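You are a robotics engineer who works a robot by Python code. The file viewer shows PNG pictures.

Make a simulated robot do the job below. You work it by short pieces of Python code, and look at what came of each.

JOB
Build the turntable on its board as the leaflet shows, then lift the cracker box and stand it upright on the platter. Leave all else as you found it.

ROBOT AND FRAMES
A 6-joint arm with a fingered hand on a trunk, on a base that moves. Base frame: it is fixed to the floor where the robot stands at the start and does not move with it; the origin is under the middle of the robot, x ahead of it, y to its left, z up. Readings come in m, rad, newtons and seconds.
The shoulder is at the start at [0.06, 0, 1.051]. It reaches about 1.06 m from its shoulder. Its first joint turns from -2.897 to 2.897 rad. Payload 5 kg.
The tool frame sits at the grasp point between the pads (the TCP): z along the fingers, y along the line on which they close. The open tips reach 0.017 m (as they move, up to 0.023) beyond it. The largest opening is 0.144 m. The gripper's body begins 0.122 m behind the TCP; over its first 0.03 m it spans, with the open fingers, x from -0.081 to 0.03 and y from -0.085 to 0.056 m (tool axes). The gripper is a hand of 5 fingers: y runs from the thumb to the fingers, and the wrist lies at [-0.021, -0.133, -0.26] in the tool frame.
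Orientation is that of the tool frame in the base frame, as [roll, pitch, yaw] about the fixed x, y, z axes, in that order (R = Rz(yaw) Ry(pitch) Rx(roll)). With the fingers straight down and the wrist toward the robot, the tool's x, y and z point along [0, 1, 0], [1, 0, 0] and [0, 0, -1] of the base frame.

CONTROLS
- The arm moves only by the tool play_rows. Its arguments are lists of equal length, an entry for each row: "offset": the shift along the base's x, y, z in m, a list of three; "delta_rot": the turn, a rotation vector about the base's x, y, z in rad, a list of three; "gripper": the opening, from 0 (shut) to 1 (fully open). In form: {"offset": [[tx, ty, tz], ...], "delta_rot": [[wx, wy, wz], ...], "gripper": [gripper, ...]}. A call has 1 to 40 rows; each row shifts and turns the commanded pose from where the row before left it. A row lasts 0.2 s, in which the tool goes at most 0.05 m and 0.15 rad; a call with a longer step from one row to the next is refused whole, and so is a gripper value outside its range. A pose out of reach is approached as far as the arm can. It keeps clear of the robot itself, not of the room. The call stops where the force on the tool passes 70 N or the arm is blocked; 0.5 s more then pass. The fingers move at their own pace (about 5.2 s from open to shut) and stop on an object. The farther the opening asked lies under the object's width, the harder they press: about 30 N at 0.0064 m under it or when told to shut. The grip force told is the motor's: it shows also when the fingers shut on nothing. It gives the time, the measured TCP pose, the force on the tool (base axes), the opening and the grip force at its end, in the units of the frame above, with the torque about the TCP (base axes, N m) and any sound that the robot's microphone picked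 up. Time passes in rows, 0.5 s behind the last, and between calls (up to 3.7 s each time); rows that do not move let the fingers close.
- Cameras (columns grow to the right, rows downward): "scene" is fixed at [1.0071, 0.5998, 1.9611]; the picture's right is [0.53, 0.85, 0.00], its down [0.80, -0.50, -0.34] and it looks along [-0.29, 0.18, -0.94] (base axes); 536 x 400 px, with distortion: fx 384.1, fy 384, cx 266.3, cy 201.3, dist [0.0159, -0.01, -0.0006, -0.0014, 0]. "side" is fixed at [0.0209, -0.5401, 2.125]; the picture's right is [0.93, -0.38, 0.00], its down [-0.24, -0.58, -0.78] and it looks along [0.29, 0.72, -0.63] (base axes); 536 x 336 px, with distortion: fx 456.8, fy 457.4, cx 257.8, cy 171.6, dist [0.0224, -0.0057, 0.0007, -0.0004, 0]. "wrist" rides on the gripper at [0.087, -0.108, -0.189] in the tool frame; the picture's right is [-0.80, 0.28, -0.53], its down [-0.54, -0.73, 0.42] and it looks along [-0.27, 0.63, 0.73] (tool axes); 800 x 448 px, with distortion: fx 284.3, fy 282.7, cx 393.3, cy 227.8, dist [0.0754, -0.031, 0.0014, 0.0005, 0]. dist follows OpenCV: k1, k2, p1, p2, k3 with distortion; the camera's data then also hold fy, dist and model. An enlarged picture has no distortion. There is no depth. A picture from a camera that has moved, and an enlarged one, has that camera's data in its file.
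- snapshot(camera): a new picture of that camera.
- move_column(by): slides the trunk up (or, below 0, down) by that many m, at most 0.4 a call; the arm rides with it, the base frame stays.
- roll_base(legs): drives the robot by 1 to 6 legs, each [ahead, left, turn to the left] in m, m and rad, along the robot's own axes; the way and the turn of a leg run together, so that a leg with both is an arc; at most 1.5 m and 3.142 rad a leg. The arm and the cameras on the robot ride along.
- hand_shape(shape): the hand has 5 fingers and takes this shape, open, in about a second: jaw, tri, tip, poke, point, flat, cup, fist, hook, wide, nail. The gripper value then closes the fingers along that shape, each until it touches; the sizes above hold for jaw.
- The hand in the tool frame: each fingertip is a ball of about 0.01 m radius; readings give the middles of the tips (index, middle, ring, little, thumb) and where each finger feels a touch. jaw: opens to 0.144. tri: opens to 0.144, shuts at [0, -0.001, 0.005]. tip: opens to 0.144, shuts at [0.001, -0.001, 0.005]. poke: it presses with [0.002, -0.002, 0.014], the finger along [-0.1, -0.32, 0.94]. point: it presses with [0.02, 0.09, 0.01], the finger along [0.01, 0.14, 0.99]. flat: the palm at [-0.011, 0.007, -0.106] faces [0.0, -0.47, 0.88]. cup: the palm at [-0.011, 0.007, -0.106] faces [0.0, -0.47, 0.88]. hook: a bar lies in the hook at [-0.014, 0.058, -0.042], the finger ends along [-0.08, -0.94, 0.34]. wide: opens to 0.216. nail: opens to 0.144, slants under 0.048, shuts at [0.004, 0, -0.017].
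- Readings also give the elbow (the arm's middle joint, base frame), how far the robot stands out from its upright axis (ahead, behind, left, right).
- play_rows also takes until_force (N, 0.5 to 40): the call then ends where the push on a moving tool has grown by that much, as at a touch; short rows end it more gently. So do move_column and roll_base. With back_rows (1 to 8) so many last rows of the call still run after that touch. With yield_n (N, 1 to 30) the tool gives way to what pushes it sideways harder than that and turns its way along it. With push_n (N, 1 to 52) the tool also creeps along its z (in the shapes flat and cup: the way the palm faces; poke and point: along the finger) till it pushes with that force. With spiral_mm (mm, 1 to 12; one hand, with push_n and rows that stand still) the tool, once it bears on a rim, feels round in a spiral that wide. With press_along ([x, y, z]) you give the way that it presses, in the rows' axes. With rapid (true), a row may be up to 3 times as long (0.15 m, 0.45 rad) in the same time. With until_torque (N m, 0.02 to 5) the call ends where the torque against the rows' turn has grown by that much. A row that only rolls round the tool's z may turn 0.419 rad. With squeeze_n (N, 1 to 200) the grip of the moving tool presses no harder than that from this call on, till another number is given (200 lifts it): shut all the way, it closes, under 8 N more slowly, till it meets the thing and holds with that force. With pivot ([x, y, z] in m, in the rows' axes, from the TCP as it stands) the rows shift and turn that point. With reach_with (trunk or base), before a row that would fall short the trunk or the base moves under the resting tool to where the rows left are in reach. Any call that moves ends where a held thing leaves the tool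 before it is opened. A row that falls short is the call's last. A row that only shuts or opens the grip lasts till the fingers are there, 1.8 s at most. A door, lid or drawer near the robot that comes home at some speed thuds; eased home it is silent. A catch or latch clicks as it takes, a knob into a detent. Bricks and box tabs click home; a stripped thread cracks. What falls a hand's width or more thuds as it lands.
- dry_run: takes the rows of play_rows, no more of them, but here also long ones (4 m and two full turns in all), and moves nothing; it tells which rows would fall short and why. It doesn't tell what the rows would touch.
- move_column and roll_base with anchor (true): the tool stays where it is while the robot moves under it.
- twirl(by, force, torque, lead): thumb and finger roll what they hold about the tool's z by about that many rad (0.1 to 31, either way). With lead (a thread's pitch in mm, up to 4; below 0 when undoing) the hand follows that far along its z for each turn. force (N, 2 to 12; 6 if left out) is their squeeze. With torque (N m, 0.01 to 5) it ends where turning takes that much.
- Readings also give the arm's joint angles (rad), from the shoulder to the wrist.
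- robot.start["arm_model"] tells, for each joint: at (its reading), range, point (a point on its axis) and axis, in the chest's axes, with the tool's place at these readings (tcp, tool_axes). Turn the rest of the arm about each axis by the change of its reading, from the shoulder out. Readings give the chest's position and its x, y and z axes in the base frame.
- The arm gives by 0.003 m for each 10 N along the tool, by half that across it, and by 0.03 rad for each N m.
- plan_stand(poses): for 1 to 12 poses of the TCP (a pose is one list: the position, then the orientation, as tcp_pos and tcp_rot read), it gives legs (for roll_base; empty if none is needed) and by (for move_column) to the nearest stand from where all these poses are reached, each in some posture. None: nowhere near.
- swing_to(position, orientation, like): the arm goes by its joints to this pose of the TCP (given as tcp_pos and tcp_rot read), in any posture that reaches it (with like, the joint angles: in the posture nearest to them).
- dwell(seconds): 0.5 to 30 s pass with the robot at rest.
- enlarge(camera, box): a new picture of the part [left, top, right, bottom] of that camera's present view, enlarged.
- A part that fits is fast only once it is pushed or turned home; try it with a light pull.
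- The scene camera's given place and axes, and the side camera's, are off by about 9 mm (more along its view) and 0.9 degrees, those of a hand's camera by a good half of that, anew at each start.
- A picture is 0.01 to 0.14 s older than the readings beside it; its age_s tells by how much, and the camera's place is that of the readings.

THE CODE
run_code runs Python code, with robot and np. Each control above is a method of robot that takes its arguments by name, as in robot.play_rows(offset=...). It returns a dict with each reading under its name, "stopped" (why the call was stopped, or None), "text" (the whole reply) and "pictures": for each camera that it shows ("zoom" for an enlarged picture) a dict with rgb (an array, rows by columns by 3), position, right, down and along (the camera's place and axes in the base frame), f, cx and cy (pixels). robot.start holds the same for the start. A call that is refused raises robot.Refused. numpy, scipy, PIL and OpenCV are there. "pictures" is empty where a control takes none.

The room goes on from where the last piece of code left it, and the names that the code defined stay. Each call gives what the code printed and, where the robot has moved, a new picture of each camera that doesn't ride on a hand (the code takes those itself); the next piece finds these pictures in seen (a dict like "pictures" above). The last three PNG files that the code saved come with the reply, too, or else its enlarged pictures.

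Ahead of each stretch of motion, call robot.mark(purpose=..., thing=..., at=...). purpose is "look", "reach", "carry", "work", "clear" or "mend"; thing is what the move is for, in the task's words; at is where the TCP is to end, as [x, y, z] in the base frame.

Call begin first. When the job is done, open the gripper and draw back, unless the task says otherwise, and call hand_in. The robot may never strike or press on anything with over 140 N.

Request:
begin()

```text
The code runs in /workdir/runs/start0.
time_s: 0.0
tcp_pos: [0.0354, 0.6213, 0.9979]
tcp_rot: [3.141, 0.0, 1.57]
ft_force: [-0.2, 0.0, 0.5]
moment: [0.02, 0.0, 0.0]
grip_width: 0.1435
finger_force: 0.1
shape: jaw
fingertips: [[0.0086, 0.0806, 0.0055], [-0.0163, 0.0823, 0.0067], [-0.0393, 0.083, 0.0001], [-0.0609, 0.0794, -0.0261], [0.0007, -0.0834, 0.0028]]
joint angles: [-1.829, 0.531, 0.0, 1.323, -1.187, 1.805, 1.381]
elbow: [0.0068, 0.2066, 1.3366]
trunk travel left (down, up): [-0.46, 0.13]
robot x, y, heading: [0.0013, 0.0028, -0.001]
stands out: [0.319, 0.319, 0.726, 0.319]
chest position: [-0.0002, 0.0012, 1.0507]
chest axes: [[1.0, 0.0, 0.0007], [0.0, 1.0, -0.0022], [-0.0007, 0.0022, 1.0]]
at 0 s; pictures: scene, side
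```

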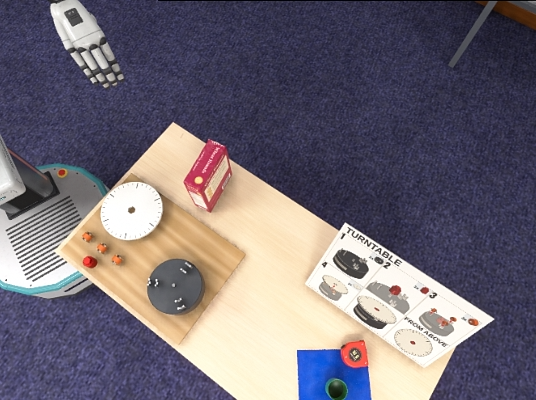

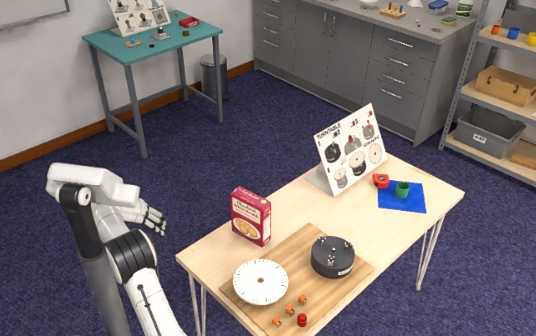

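```python
from PIL import Image
import cv2
print(robot.start.keys())
print(robot.start['arm_model'])
def sv(p,name,scale=1):
    im=Image.fromarray(np.asarray(p['rgb']).astype(np.uint8))
    if scale!=1: im=im.resize((int(im.width*scale),int(im.height*scale)),Image.LANCZOS)
    im.save(name)
def zoom(cam,box,name,scale=1):
    r=robot.enlarge(camera=cam,box=box)
    p=r['pictures']['zoom']
    sv(p,name,scale)
    return p
z1=zoom('scene',[300,215,500,375],'z1.png')
print({k:v for k,v in z1.items() if k!='rgb'}, z1['rgb'].shape)
z2=zoom('side',[300,95,400,205],'z2.png')
z3=zoom('scene',[55,165,255,345],'z3.png')
```

```text
dict_keys(['stopped', 'text', 'time_s', 'tcp_pos', 'tcp_rot', 'ft_force', 'moment', 'grip_width', 'finger_force', 'shape', 'fingertips', 'joint angles', 'elbow', 'trunk travel left (down, up)', 'robot x, y, heading', 'stands out', 'chest position', 'chest axes', 'pictures', 'arm_model'])
{'at': [-1.82876, 0.53075, 0.0, 1.32366, -1.1877, 1.80397, 1.3809], 'range': [[-2.86234, 2.86234], [-1.46608, 2.05949], [0.0, 0.0], [0.03491, 2.56563], [-2.86234, 2.86234], [-2.86234, 2.86234], [-3.00197, 3.00197]], 'point': [[0.0606, -0.0019, -0.1714], [0.0608, -0.0023, 0.0002], [0.0471, 0.0494, 0.0918], [0.0067, 0.2028, 0.286], [-0.0282, 0.3353, 0.2871], [-0.0966, 0.5944, 0.2097], [-0.0545, 0.5946, 0.1538]], 'axis': [[-0.0007, 0.0022, -1.0], [-0.9669, -0.255, 0.0001], [0.0, 0.0, 0.0], [-0.9669, -0.255, 0.0001], [-0.2451, 0.929, -0.2775], [-0.3788, 0.1666, -0.9104], [0.6012, 0.0027, -0.7991]], 'slides': [False, False, False, False, False, False, False], 'tcp': [0.0365, 0.6166, -0.0505], 'tool_axes': [[0.0001, 1.0, 0.0034], [1.0, -0.0001, -0.0008], [-0.0008, 0.0034, -1.0]]}
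{'position': array([1.0071, 0.5998, 1.9611]), 'right': array([0.53 , 0.848, 0.   ]), 'down': array([ 0.7985, -0.499 , -0.3367]), 'along': array([-0.2855,  0.1784, -0.9416]), 'f': 951.6, 'cx': -62.9, 'cy': -34.1, 'age_s': 0.032} (396, 536, 3)
at 0 s; pictures: z1.png, z2.png, z3.png
```

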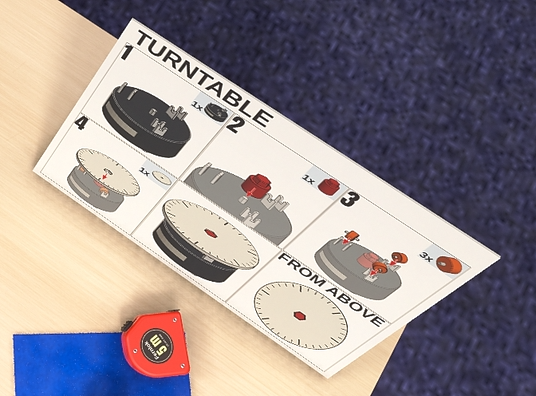

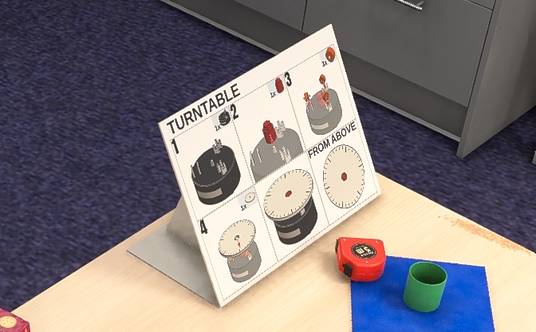

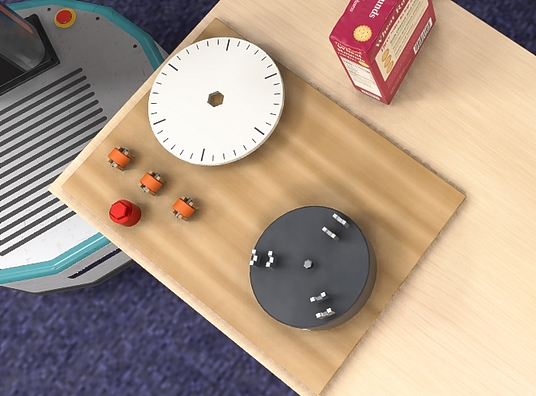

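```python
a=zoom('scene',[355,260,444,326],'z1.png',2)
b=zoom('scene',[405,285,494,351],'z2.png',2)
c=zoom('scene',[305,235,404,309],'z3.png',2)
```

```text
at 0 s; pictures: z1.png, z2.png, z3.png
```

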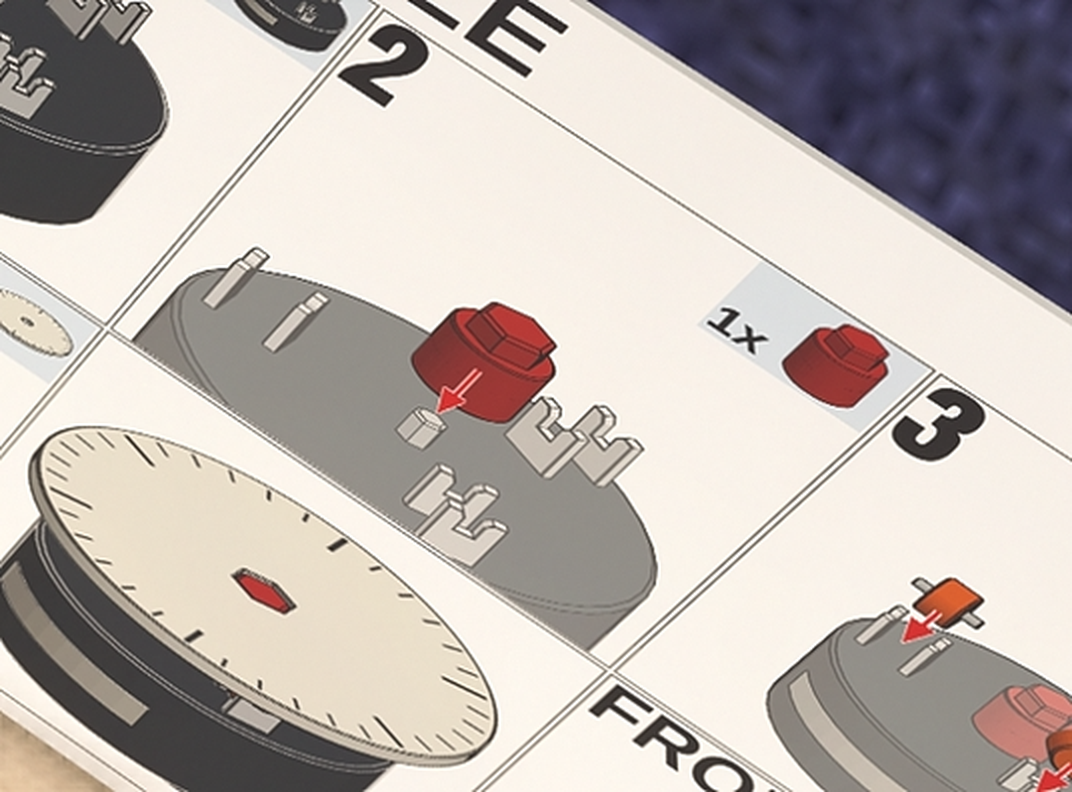

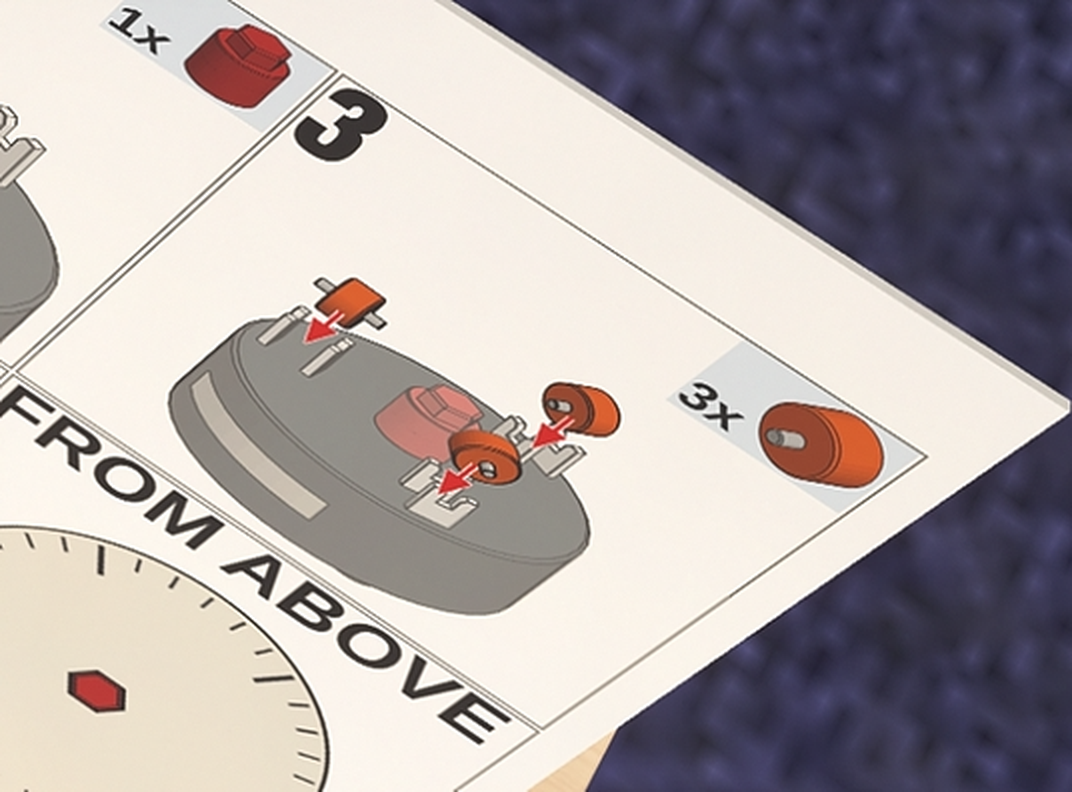

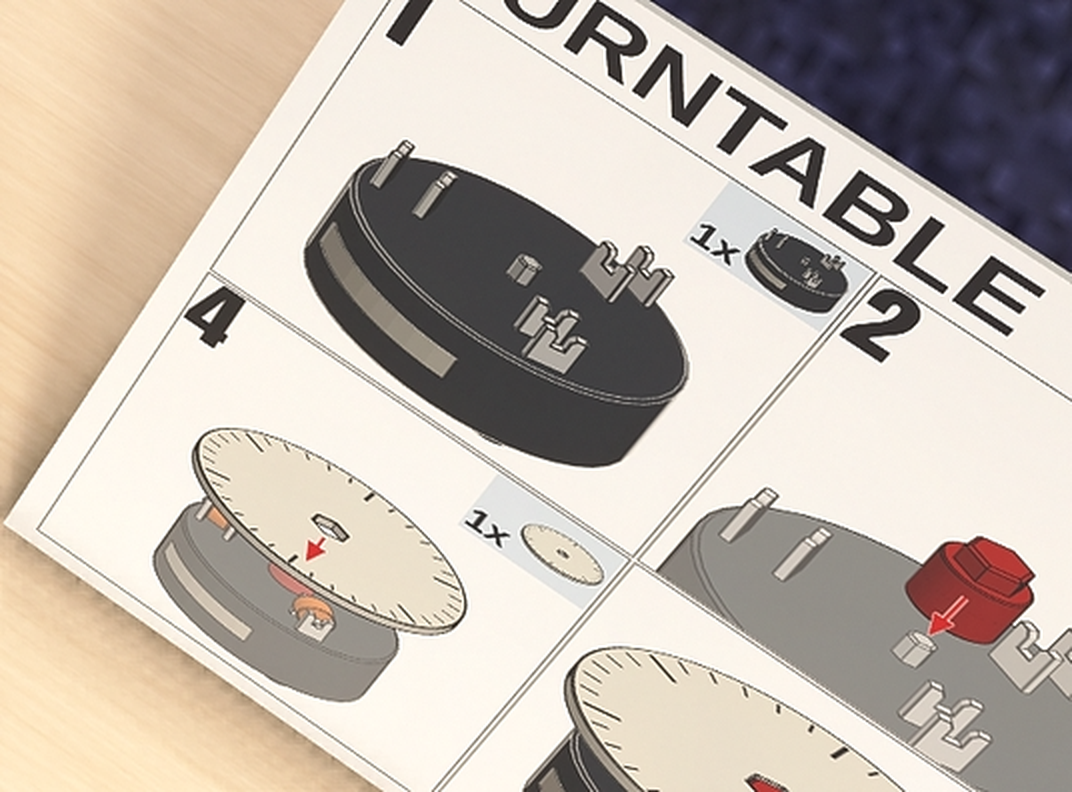

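```python
sa=zoom('scene',[60,216,149,282],'z1.png',2)
sb=zoom('scene',[132,254,221,320],'z2.png',2)
sc=zoom('scene',[88,177,177,243],'z3.png',2)
for p in (sa,sb,sc): print({k:v for k,v in p.items() if k!='rgb'}, p['rgb'].shape)
```

```text
{'position': array([1.0071, 0.5998, 1.9611]), 'right': array([0.53 , 0.848, 0.   ]), 'down': array([ 0.7985, -0.499 , -0.3367]), 'along': array([-0.2855,  0.1784, -0.9416]), 'f': 2307.8, 'cx': 1235.4, 'cy': -88.3, 'age_s': 0.032} (396, 536, 3)
{'position': array([1.0071, 0.5998, 1.9611]), 'right': array([0.53 , 0.848, 0.   ]), 'down': array([ 0.7985, -0.499 , -0.3367]), 'along': array([-0.2855,  0.1784, -0.9416]), 'f': 2305.0, 'cx': 805.2, 'cy': -315.8, 'age_s': 0.032} (396, 536, 3)
{'position': array([1.0071, 0.5998, 1.9611]), 'right': array([0.53 , 0.848, 0.   ]), 'down': array([ 0.7985, -0.499 , -0.3367]), 'along': array([-0.2855,  0.1784, -0.9416]), 'f': 2305.0, 'cx': 1067.6, 'cy': 145.6, 'age_s': 0.032} (396, 536, 3)
at 0 s; pictures: z1.png, z2.png, z3.png
```

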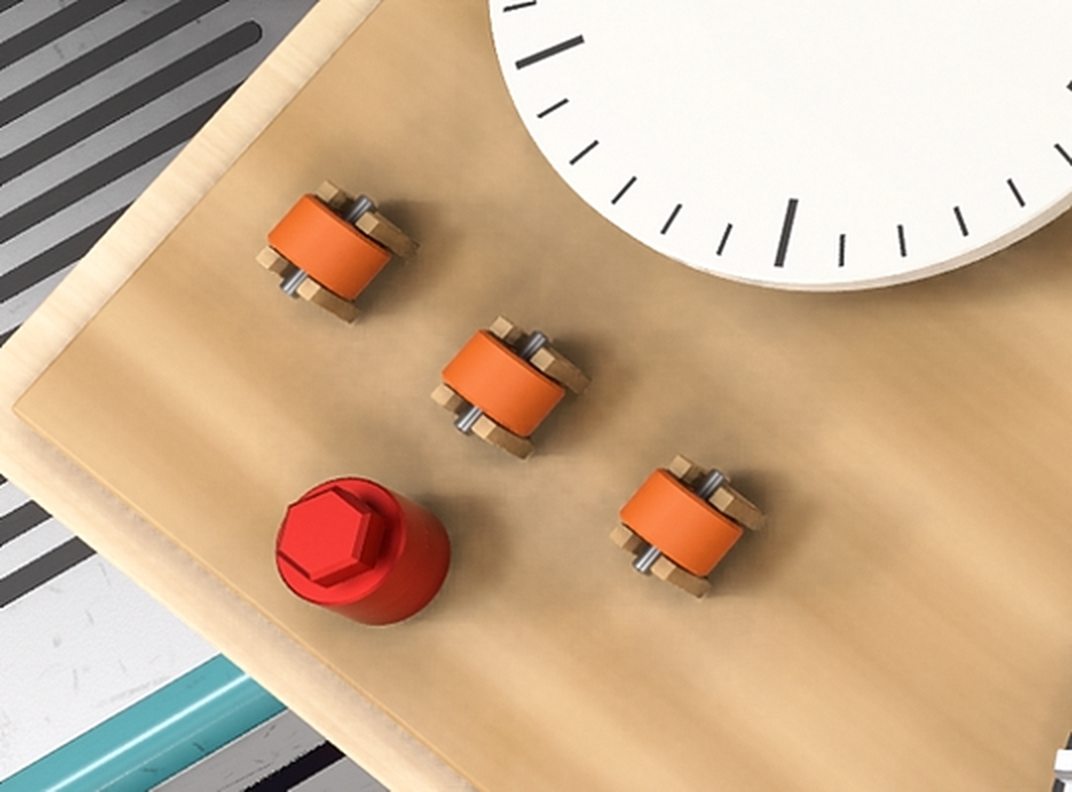

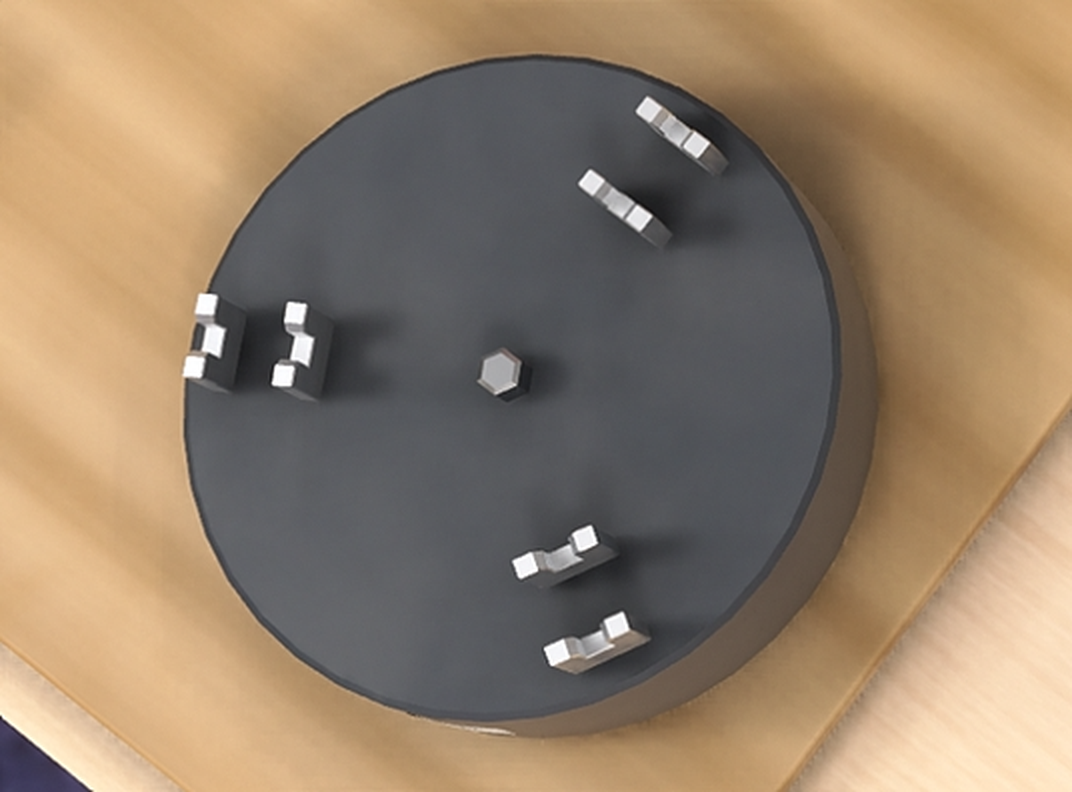

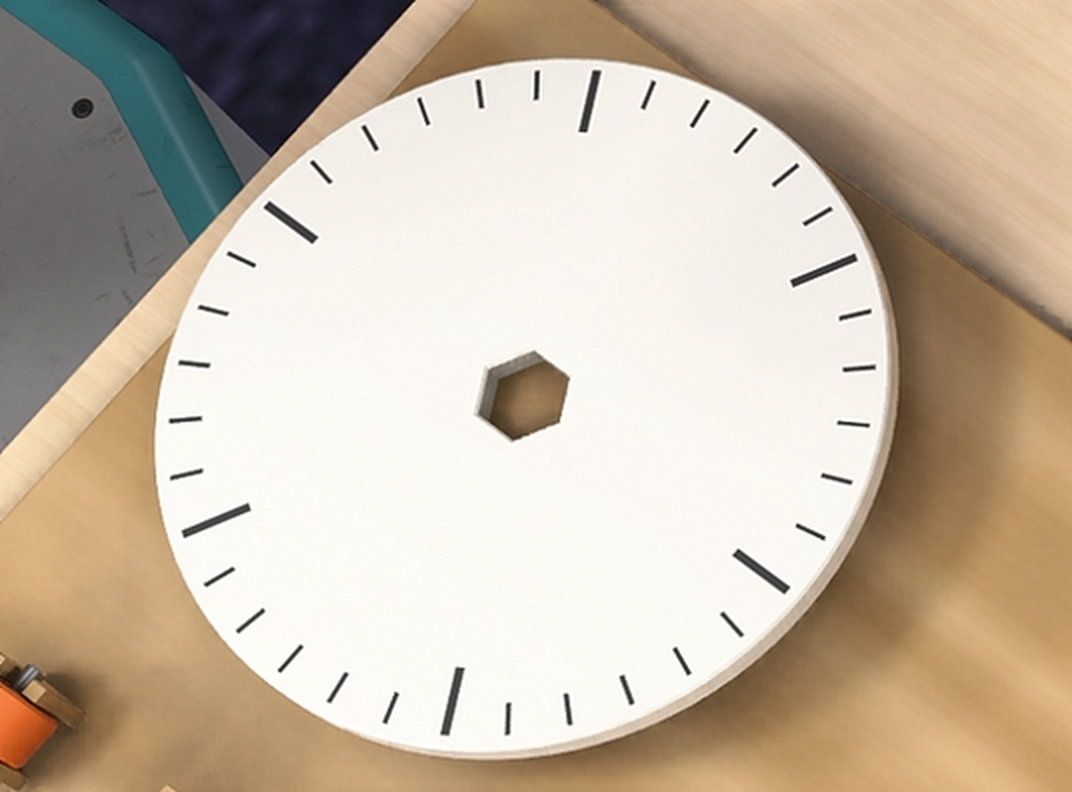

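```python
da=zoom('side',[246,280,335,336],'z1.png',2)
db=zoom('side',[288,229,377,285],'z2.png',2)
dc=zoom('side',[216,255,305,311],'z3.png',2)
for p in (da,db,dc): print({k:v for k,v in p.items() if k!='rgb'}, p['rgb'].shape)
```

```text
{'position': array([ 0.0209, -0.5401,  2.125 ]), 'right': array([ 0.9261, -0.3772,  0.    ]), 'down': array([-0.238 , -0.5844, -0.7758]), 'along': array([ 0.2926,  0.7184, -0.631 ]), 'f': 2725.4, 'cx': 73.2, 'cy': -644.3, 'age_s': 0.023} (332, 536, 3)
{'position': array([ 0.0209, -0.5401,  2.125 ]), 'right': array([ 0.9261, -0.3772,  0.    ]), 'down': array([-0.238 , -0.5844, -0.7758]), 'along': array([ 0.2926,  0.7184, -0.631 ]), 'f': 2713.2, 'cx': -175.3, 'cy': -339.8, 'age_s': 0.023} (332, 536, 3)
{'position': array([ 0.0209, -0.5401,  2.125 ]), 'right': array([ 0.9261, -0.3772,  0.    ]), 'down': array([-0.238 , -0.5844, -0.7758]), 'along': array([ 0.2926,  0.7184, -0.631 ]), 'f': 2725.4, 'cx': 251.8, 'cy': -496.5, 'age_s': 0.023} (332, 536, 3)
at 0 s; pictures: z1.png, z2.png, z3.png
```

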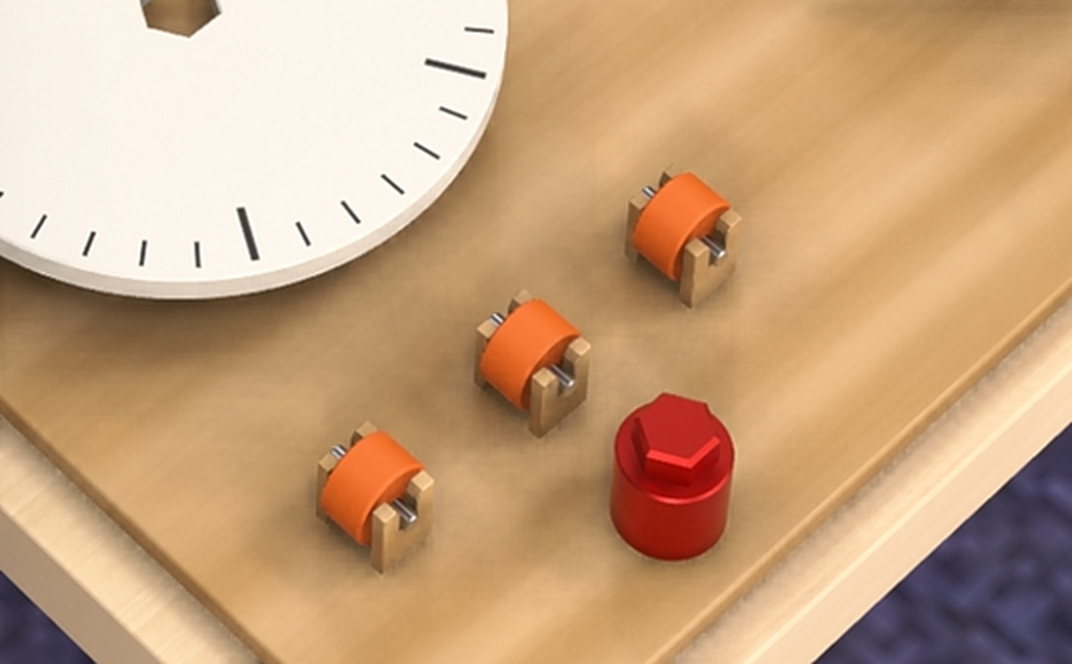

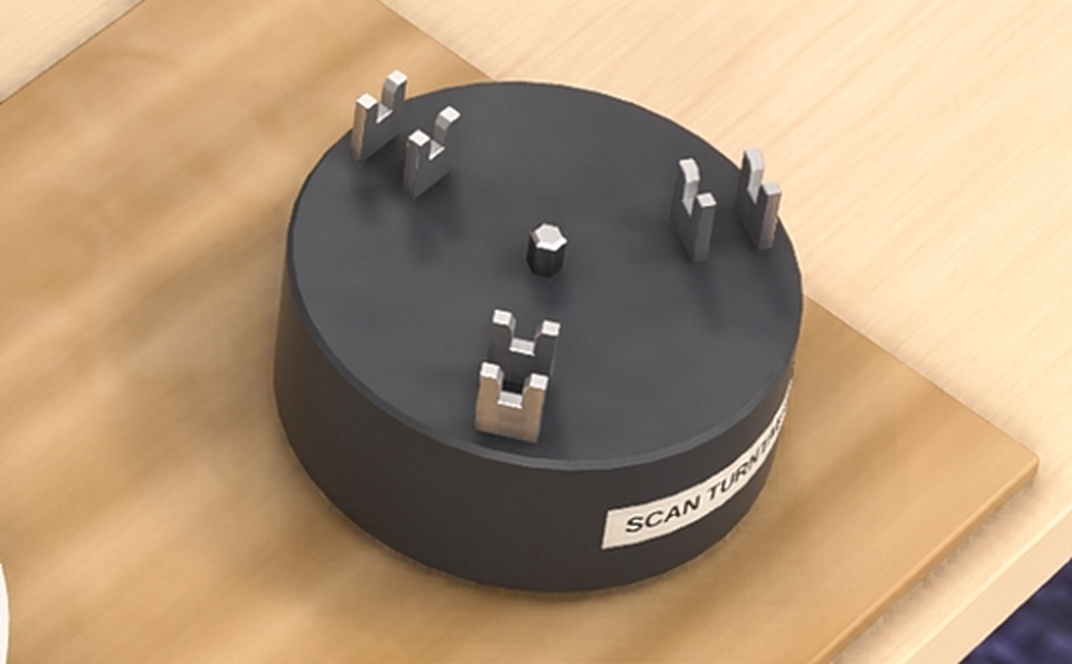

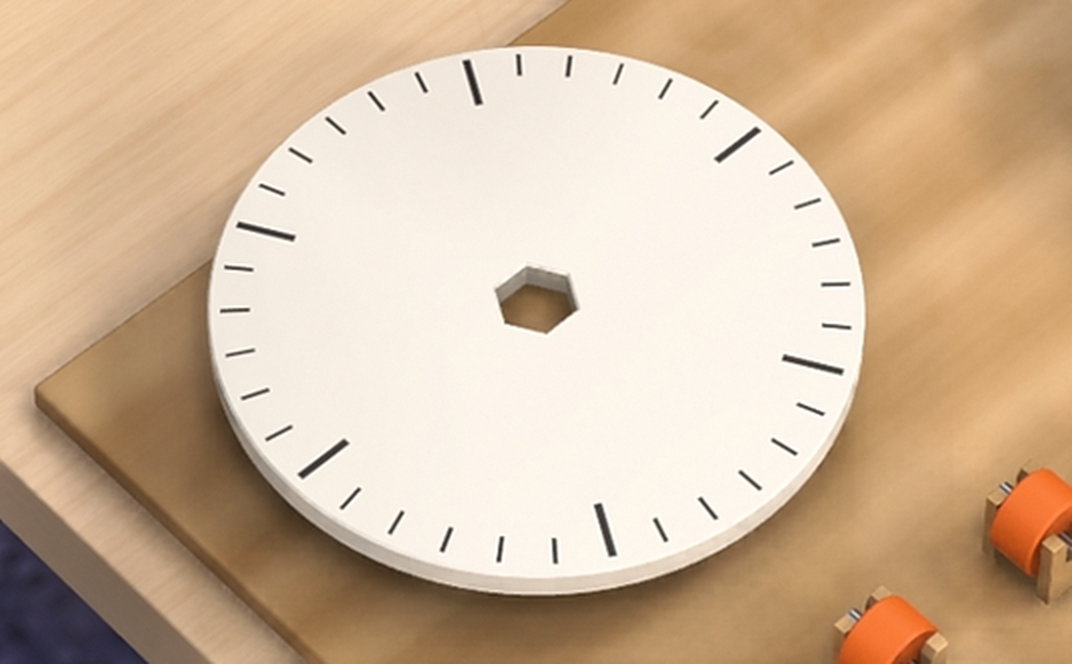

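```python
from scipy.spatial.transform import Rotation as Rot
from scipy.optimize import least_squares
np.set_printoptions(precision=4,suppress=True,linewidth=150)
def camR(p): 
    R=np.array([p['right'],p['down'],p['along']],float).T
    U,_,Vt=np.linalg.svd(R); return U@Vt
def ray(p,uv,s=2):
    u=(uv[0]+.5)/s-.5; v=(uv[1]+.5)/s-.5
    d=camR(p)@np.array([(u-p['cx'])/p['f'],(v-p['cy'])/p['f'],1.])
    return np.array(p['position'],float),d/np.linalg.norm(d)
def tri(rays):
    A=np.zeros((3,3));b=np.zeros(3)
    for o,d in rays:
        M=np.eye(3)-np.outer(d,d);A+=M;b+=M@o
    x=np.linalg.solve(A,b)
    e=[np.linalg.norm((np.eye(3)-np.outer(d,d))@(x-o)) for o,d in rays]
    return x,max(e)
def onz(r,z):
    o,d=r; return o+d*(z-o[2])/d[2]
print('platter',tri([ray(sc,(522,395)),ray(dc,(537,298))]))
print('shaft',tri([ray(sb,(499,371)),ray(db,(548,236))]))
print('hub',tri([ray(sa,(322,534)),ray(da,(676,427))]))
for u,v in [((292,284),(407,516)),((466,421),(567,380)),((646,561),(717,251))]:
    print('axle',tri([ray(sa,u),ray(da,v)]))
zb1=zoom('scene',[155,130,270,220],'z1.png',2)
zb2=zoom('side',[195,180,310,252],'z2.png',2)
r=robot.snapshot(camera='wrist'); w0=r['pictures']['wrist']; sv(w0,'z3.png')
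print({k:v for k,v in w0.items() if k!='rgb'})
```

```text
platter (array([0.429 , 0.4346, 0.7506]), np.float64(0.00015407320280116363))
shaft (array([0.7319, 0.4419, 0.7861]), np.float64(0.003120495552156065))
hub (array([0.506 , 0.2425, 0.7479]), np.float64(0.001362502816351051))
axle (array([0.4284, 0.257 , 0.727 ]), np.float64(0.001741691398569821))
axle (array([0.49  , 0.2813, 0.7271]), np.float64(0.0005741593921799159))
axle (array([0.5512, 0.306 , 0.7259]), np.float64(0.0002393938532642952))
{'position': array([-0.0718,  0.7073,  1.186 ]), 'right': array([ 0.2833, -0.7955,  0.5357]), 'down': array([-0.7249, -0.5433, -0.4233]), 'along': array([ 0.6278, -0.2684, -0.7307]), 'f': 284.3, 'cx': 393.3, 'cy': 227.8, 'fy': 282.7, 'dist': array([ 0.0754, -0.031 ,  0.0014,  0.0005,  0.    ]), 'model': 'radial', 'age_s': 0.023}
at 0 s; pictures: z1.png, z2.png, z3.png
```

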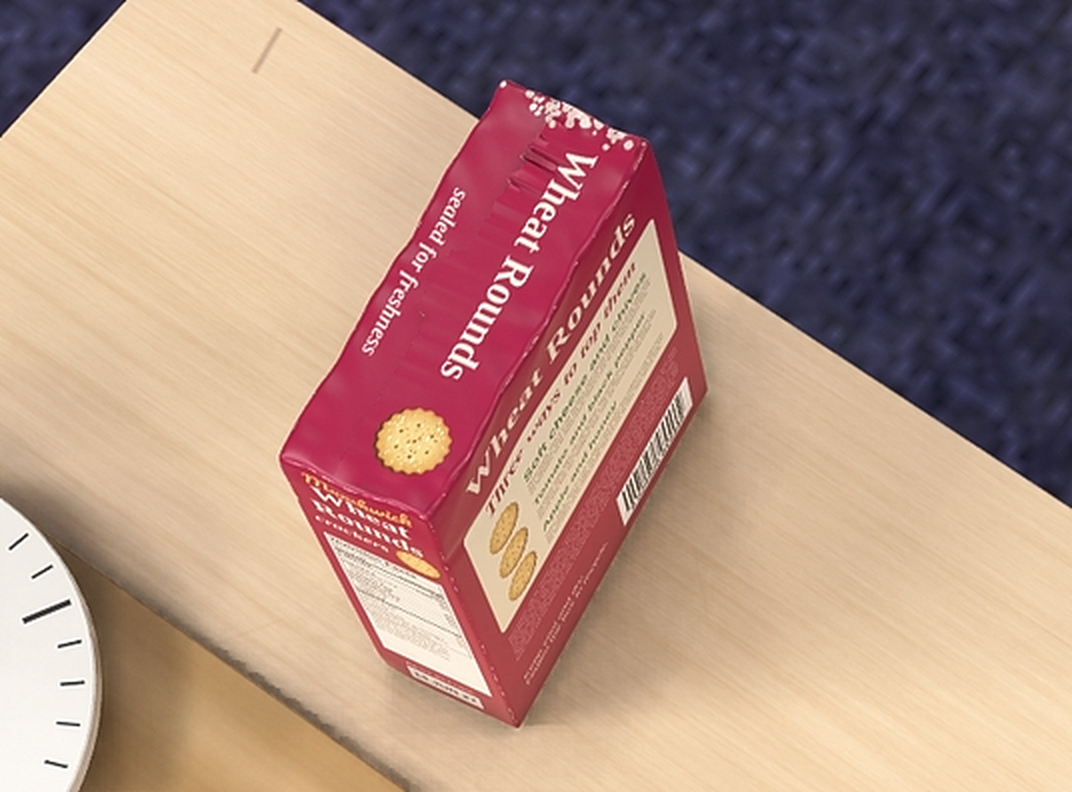

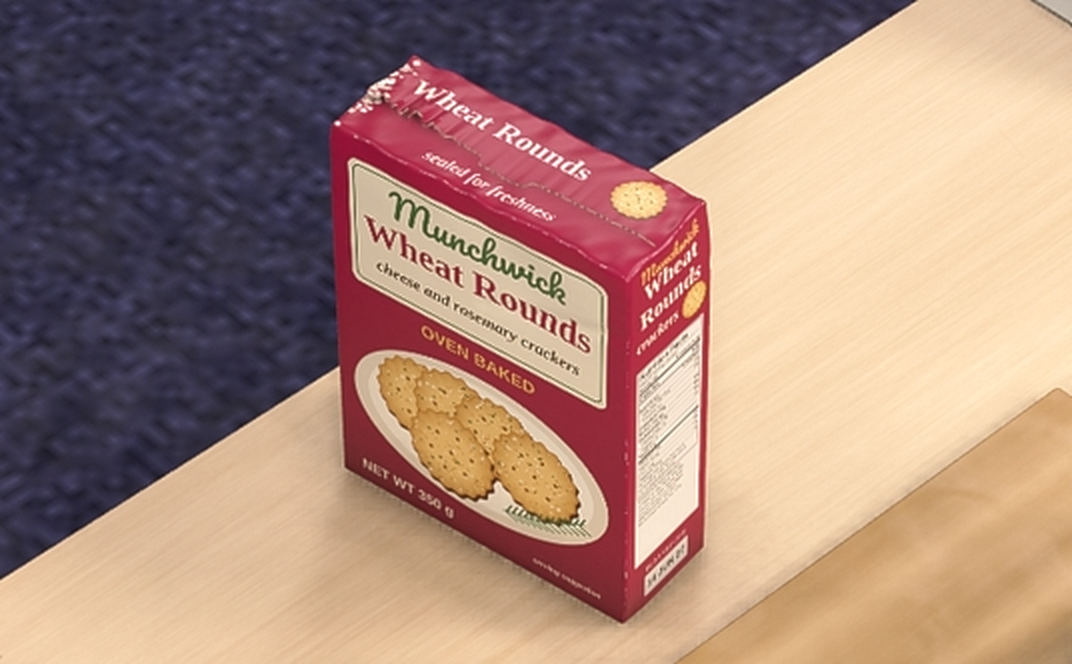

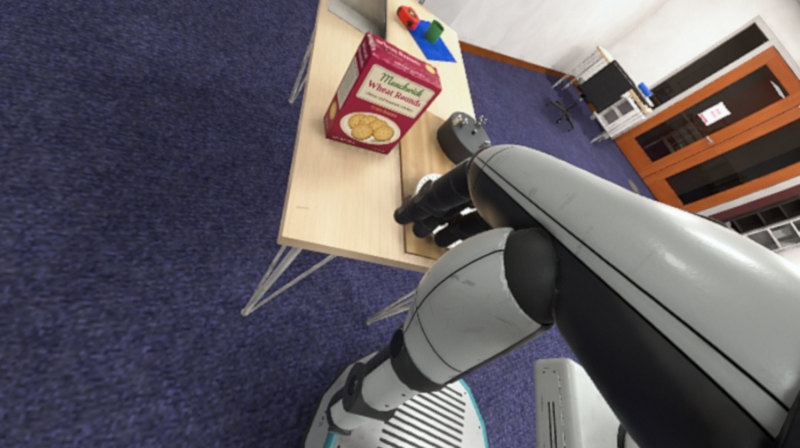

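```python
h1=zoom('scene',[40,0,170,96],'z1.png',2)
h2=zoom('side',[95,185,184,241],'z2.png',2)
h3=zoom('wrist',[270,0,530,270],'z3.png',1.5)
```

```text
at 0 s; pictures: z1.png, z2.png, z3.png
```

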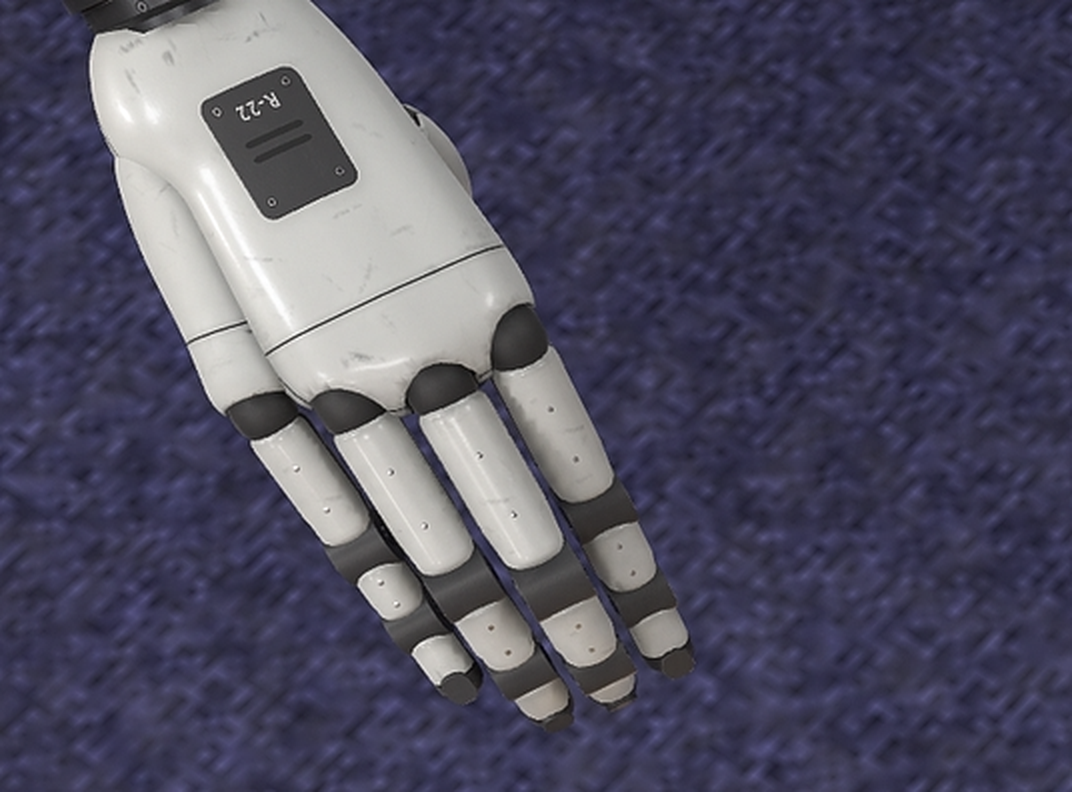

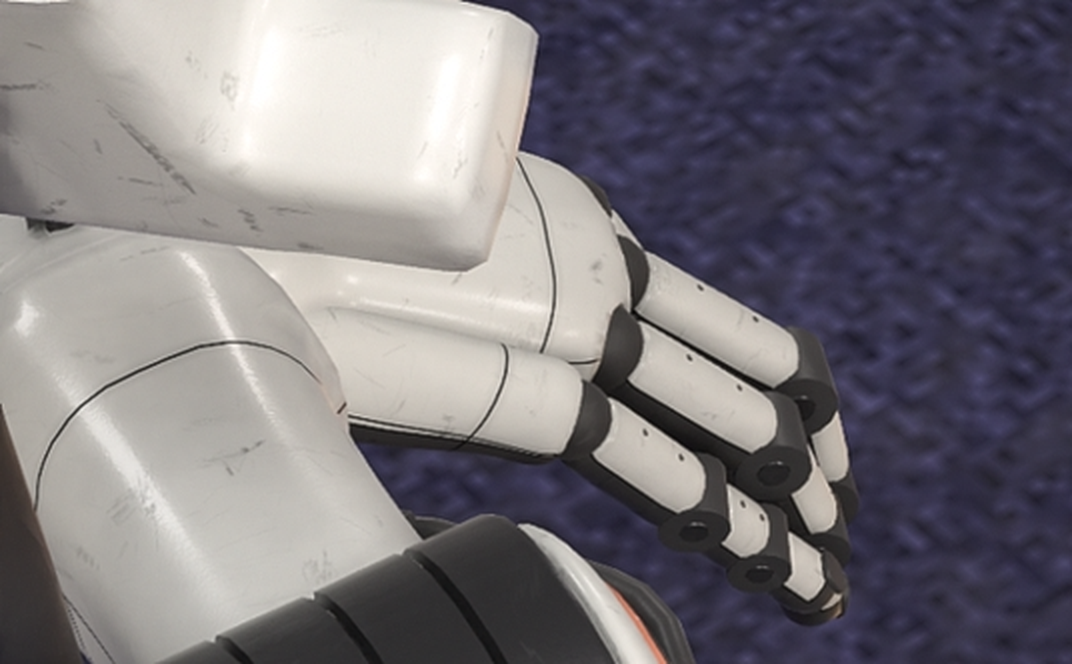

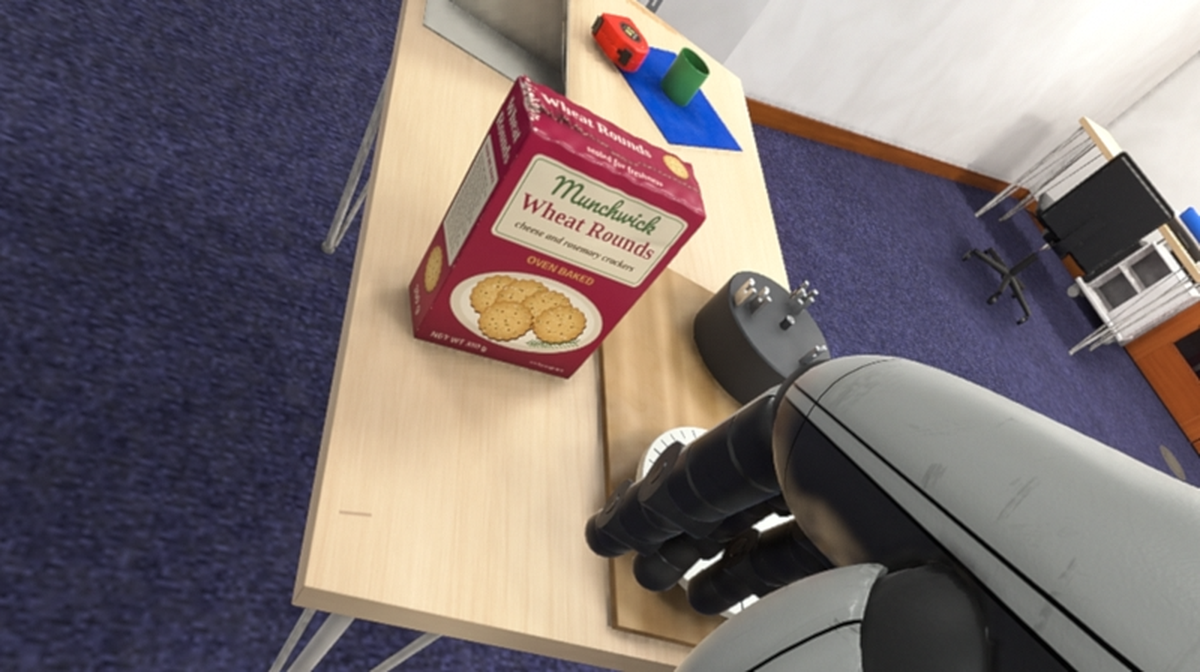

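```python
from scipy import ndimage as ndi
def proj(p,X,R=None,o=None):
    R=camR(p) if R is None else R; o=np.array(p['position'],float) if o is None else o
    Y=(np.atleast_2d(X)-o)@R
    return np.c_[p['f']*Y[:,0]/Y[:,2]+p['cx'],p['f']*Y[:,1]/Y[:,2]+p['cy']]
def ticks(p,c,z,rmin=0.07,rmax=0.102):
    g=np.asarray(p['rgb']).astype(float).mean(2)
    bg=ndi.median_filter(g,15)
    d=np.clip(bg-g,0,None)
    lab,n=ndi.label((d>45)&(bg>215),np.ones((3,3)))
    out=[]
    for i in range(1,n+1):
        m=lab==i
        if m.sum()<10: continue
        m2=ndi.binary_dilation(m,iterations=1)
        v,u=ndi.center_of_mass(d*m2)
        X=onz(ray(p,(u,v),1),z)
        r=np.hypot(*(X[:2]-c)); a=np.degrees(np.arctan2(*(X[:2]-c)[::-1]))%360
        if rmin<r<rmax: out.append((a,r,m.sum(),u,v))
    return np.array(sorted(out))
t1=ticks(sc,np.array([.429,.4346]),.7506); t2=ticks(dc,np.array([.429,.4346]),.7506)
print(t1);print(t2)
```

```text
[[  2.4523   0.0923  46.     340.5109 330.1451]
 [ 12.5283   0.0923  45.     365.5313 311.7668]
 [ 22.4883   0.0875 170.     380.1909 285.2232]
 [ 32.6657   0.0925  43.     404.8679 265.478 ]
 [ 42.7104   0.0926  44.     417.8935 239.0192]
 [ 52.7105   0.0928  40.     426.2278 211.5862]
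 [ 62.7359   0.0928  47.     429.1239 183.77  ]
 [ 72.617    0.0929  47.     427.0967 156.9299]
 [ 82.5976   0.0879 156.     411.4704 134.7391]
 [ 92.5226   0.093   43.     408.4145 107.6925]
 [102.4437   0.093   44.     392.2953  87.0977]
 [112.4315   0.0929  43.     372.2548  69.7959]
 [122.3207   0.093   43.     349.4015  56.2926]
 [132.2923   0.0929  44.     323.7267  47.0381]
 [142.2486   0.0879 152.     294.4847  50.2582]
 [152.2155   0.0927  45.     267.9137  42.1314]
 [162.166    0.0925  42.     239.4019  46.5578]
 [172.1731   0.0925  35.     211.3163  55.2496]
 [182.2462   0.0924  42.     184.5849  68.5393]
 [192.2873   0.0922  41.     160.124   85.5701]
 [202.3332   0.0873 155.     144.9558 110.7609]
 [212.4167   0.0923  41.     120.2311 129.2479]
 [222.4748   0.0924  41.     106.1798 154.7777]
 [232.435    0.0925  47.      96.7048 181.56  ]
 [242.5173   0.0925  48.      92.1962 209.4245]
 [252.4401   0.0926  48.      92.8044 236.7348]
 [262.5199   0.0875 166.     107.6192 259.8068]
 [272.3998   0.0927  47.     109.2164 288.0131]
 [282.3494   0.0927  50.     124.8137 309.978 ]
 [292.3976   0.0928  47.     144.7721 328.8898]
 [302.329    0.0926  52.     168.3773 343.359 ]
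 [312.3052   0.0926  49.     194.9188 353.5156]
 [322.3552   0.0877 176.     225.7437 350.1527]
 [332.3331   0.0925  50.     253.5479 358.9875]
 [342.3288   0.0924  50.     283.5374 354.1969]
 [352.4094   0.0924  50.     312.9799 344.4836]]
[[  1.1718   0.0926  31.     403.2928 101.3563]
 [ 11.1706   0.0926  31.     390.208   83.3908]
 [ 21.0867   0.0876 105.     368.3362  71.9355]
 [ 31.2011   0.0925  28.     354.129   54.3511]
 [ 41.2436   0.0925  27.     332.2517  43.9806]
 [ 51.3028   0.0926  24.     308.6899  36.5441]
 [ 61.3485   0.0926  26.     283.9623  32.679 ]
 [ 71.321    0.0927  31.     259.01    32.0134]
 [ 81.3732   0.0878 102.     235.8587  40.7867]
 [ 91.3384   0.093   31.     210.1201  40.7968]
 [101.3221   0.0931  27.     187.6824  50.1204]
 [111.3096   0.0933  30.     167.303   62.3859]
 [121.194    0.0935  32.     149.8321  77.2352]
 [131.0832   0.0937  32.     135.5468  94.4043]
 [140.9521   0.0888 106.     132.5017 115.2836]
 [150.7771   0.0937  32.     118.9078 133.7693]
 [160.5592   0.0937  33.     116.9769 154.7128]
 [170.4385   0.0936  30.     119.6746 175.9638]
 [180.3372   0.0933  34.     127.1563 196.6081]
 [190.2867   0.093   34.     138.9694 216.1016]
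 [200.2533   0.0878 123.     161.1858 229.0059]
 [210.3042   0.0925  34.     174.7487 248.7878]
 [220.3648   0.0923  33.     197.5777 260.8502]
 [230.4437   0.0921  38.     222.7564 269.3974]
 [240.6335   0.092   37.     249.6796 274.2542]
 [250.7207   0.0919  38.     276.9373 274.9895]
 [260.961    0.0868 126.     302.1933 264.5684]
 [270.9977   0.0918  36.     329.7972 264.4921]
 [281.1207   0.092   36.     353.5289 253.7393]
 [291.2866   0.0922  36.     374.5851 239.7188]
 [301.306    0.0922  36.     391.6869 222.9997]
 [311.3347   0.0924  35.     404.8392 204.1497]
 [321.3662   0.0877 116.     405.97   181.9456]
 [331.2996   0.0926  34.     417.7915 162.7965]
 [341.2132   0.0926  30.     417.2963 141.6996]
 [351.2311   0.0927  35.     412.4827 120.876 ]]
at 0 s; pictures: none, as the robot has not moved
```

```python
from PIL import ImageDraw
def Z(cam,cx,cy,k=6):
    W,H={'scene':(536,400),'side':(536,336),'wrist':(800,448)}[cam]
    w=W/k;h=H/k
    l=int(round(min(max(cx-w/2,0),W-w)));t=int(round(min(max(cy-h/2,0),H-h)))
    r=robot.enlarge(camera=cam,box=[l,t,min(W,int(l+w)),min(H,int(t+h))])
    p=r['pictures']['zoom'];p['cam']=cam
    return p
def crop(p,c,half=30,s=6,marks=(),step=10):
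    im=np.asarray(p['rgb']).astype(np.uint8)
    cx,cy=int(round(c[0])),int(round(c[1]))
    hx,hy=(half,half) if np.isscalar(half) else half
    I=Image.fromarray(im).crop((cx-hx,cy-hy,cx+hx,cy+hy)).resize((2*hx*s,2*hy*s),Image.BICUBIC)
    d=ImageDraw.Draw(I)
    f=lambda u,v:((u-(cx-hx)+.5)*s-.5,(v-(cy-hy)+.5)*s-.5)
    for u in range(cx-hx,cx+hx):
        if u%step==0:
            x,_=f(u,0); d.line([(x,0),(x,6)],fill=(0,255,0)); d.text((x-8,7),str(u),fill=(0,255,0))
            for v in range(cy-hy,cy+hy):
                if v%step==0:
                    _,y=f(u,v); d.point((x,y),fill=(0,255,0)); d.point((x+1,y),fill=(0,0,0))
    for v in range(cy-hy,cy+hy):
        if v%step==0:
            _,y=f(0,v); d.line([(0,y),(6,y)],fill=(0,255,0)); d.text((8,y-5),str(v),fill=(0,255,0))
    for m in marks:
        m=np.atleast_2d(m)
        if len(m)==1:
            x,y=f(*m[0]); d.line([(x-4,y),(x+4,y)],fill=(0,255,255)); d.line([(x,y-4),(x,y+4)],fill=(0,255,255))
        else:
            d.line([f(*q) for q in m],fill=(0,255,255))
    return I
def sheet(ims,name,cols=3):
    w=max(i.width for i in ims);h=max(i.height for i in ims)
    rows=(len(ims)+cols-1)//cols
    S=Image.new('RGB',(w*min(cols,len(ims)),h*rows))
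    for k,i in enumerate(ims): S.paste(i,((k%cols)*w,(k//cols)*h))
    S.save(name)
for p in (sa,sb,sc,zb1,h1,z1,a,b,c): p['cam']='scene'
for p in (da,db,dc,zb2,h2,z2): p['cam']='side'
h3['cam']='wrist'
P0=robot.start['pictures']
print({k:v for k,v in P0['scene'].items() if k!='rgb'})
def rawray(p,uv):
    K=np.array([[p['f'],0,p['cx']],[0,p.get('fy',p['f']),p['cy']],[0,0,1]])
    x=cv2.undistortPoints(np.array([[uv]],float),K,np.array(p['dist']))[0,0]
    d=camR(p)@np.r_[x,1]; return np.array(p['position']),d/np.linalg.norm(d)
def rawproj(p,X):
    K=np.array([[p['f'],0,p['cx']],[0,p.get('fy',p['f']),p['cy']],[0,0,1]])
    Y=(np.atleast_2d(X)-p['position'])@camR(p)
    return cv2.projectPoints(Y,np.zeros(3),np.zeros(3),K,np.array(p['dist']))[0][:,0]
pts={'T1':((173,122),(176,257),(278,238)),'B1':((245,254),(309,222),(428,112)),'B2':((180,345),(374,267),None),
     'L1':((346,223),(314,136),None),'L2':((494,319),(371,103),None),'M1':((297,350),(378,207),(428,60))}
ZZ={};ims=[]
for k,(u,v,w) in pts.items():
    for cam,q,P in (('scene',u,P0['scene']),('side',v,P0['side']),('wrist',w,w0)):
        if q is None: continue
        p=Z(cam,*q);ZZ[k,cam]=p
        o,d=rawray(P,q); cc=proj(p,o+d)[0]
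        I=crop(p,cc,25,6); ImageDraw.Draw(I).text((120,280),k+cam,fill=(255,0,0)); ims.append(I)
sheet(ims,'z1.png',4)
```

```text
{'position': array([1.0071, 0.5998, 1.9611]), 'right': array([0.53 , 0.848, 0.   ]), 'down': array([ 0.7985, -0.499 , -0.3367]), 'along': array([-0.2855,  0.1784, -0.9416]), 'f': 384.1, 'cx': 266.3, 'cy': 201.3, 'fy': 384.0, 'dist': array([ 0.0159, -0.01  , -0.0006, -0.0014,  0.    ]), 'model': 'radial', 'age_s': 0.032}
at 0 s; pictures: z1.png
```

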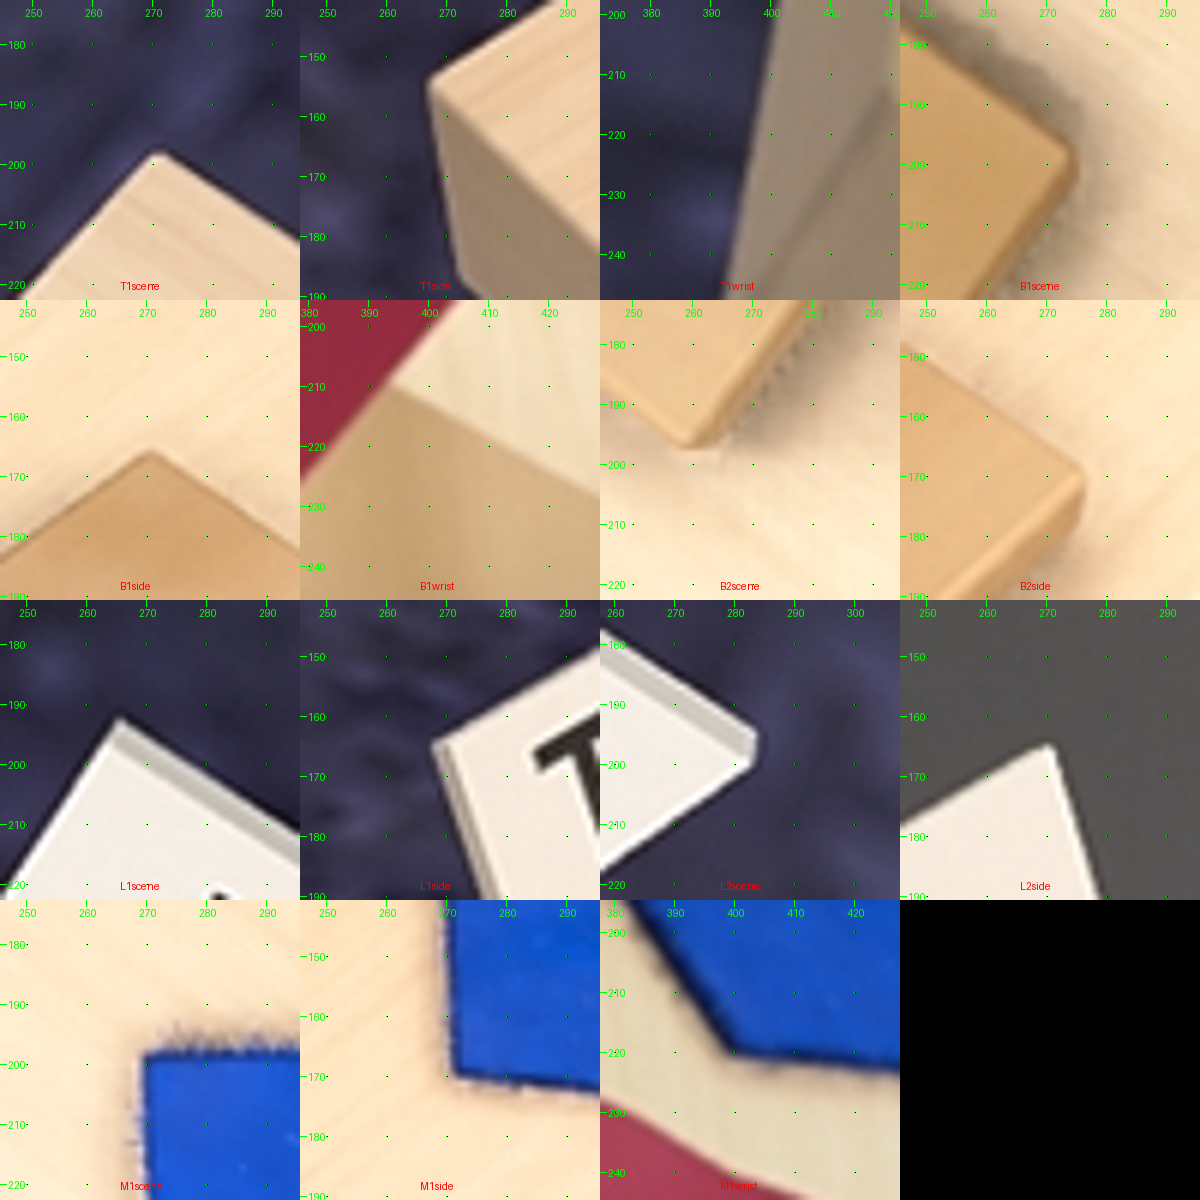

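```python
sheet([crop(sb,(327,85),50,6),crop(sb,(130,172),50,6),crop(sb,(290,300),50,6),crop(sb,(250,186),25,12,step=5)],'z1.png',2)
sheet([crop(db,(202,66),50,6),crop(db,(258,185),50,6),crop(db,(362,100),50,6),crop(db,(274,124),25,12,step=5)],'z2.png',2)
sheet([crop(sa,(180,275),50,8),crop(da,(336,238),50,8)],'z3.png',2)
```

```text
at 0 s; pictures: z1.png, z2.png, z3.png
```

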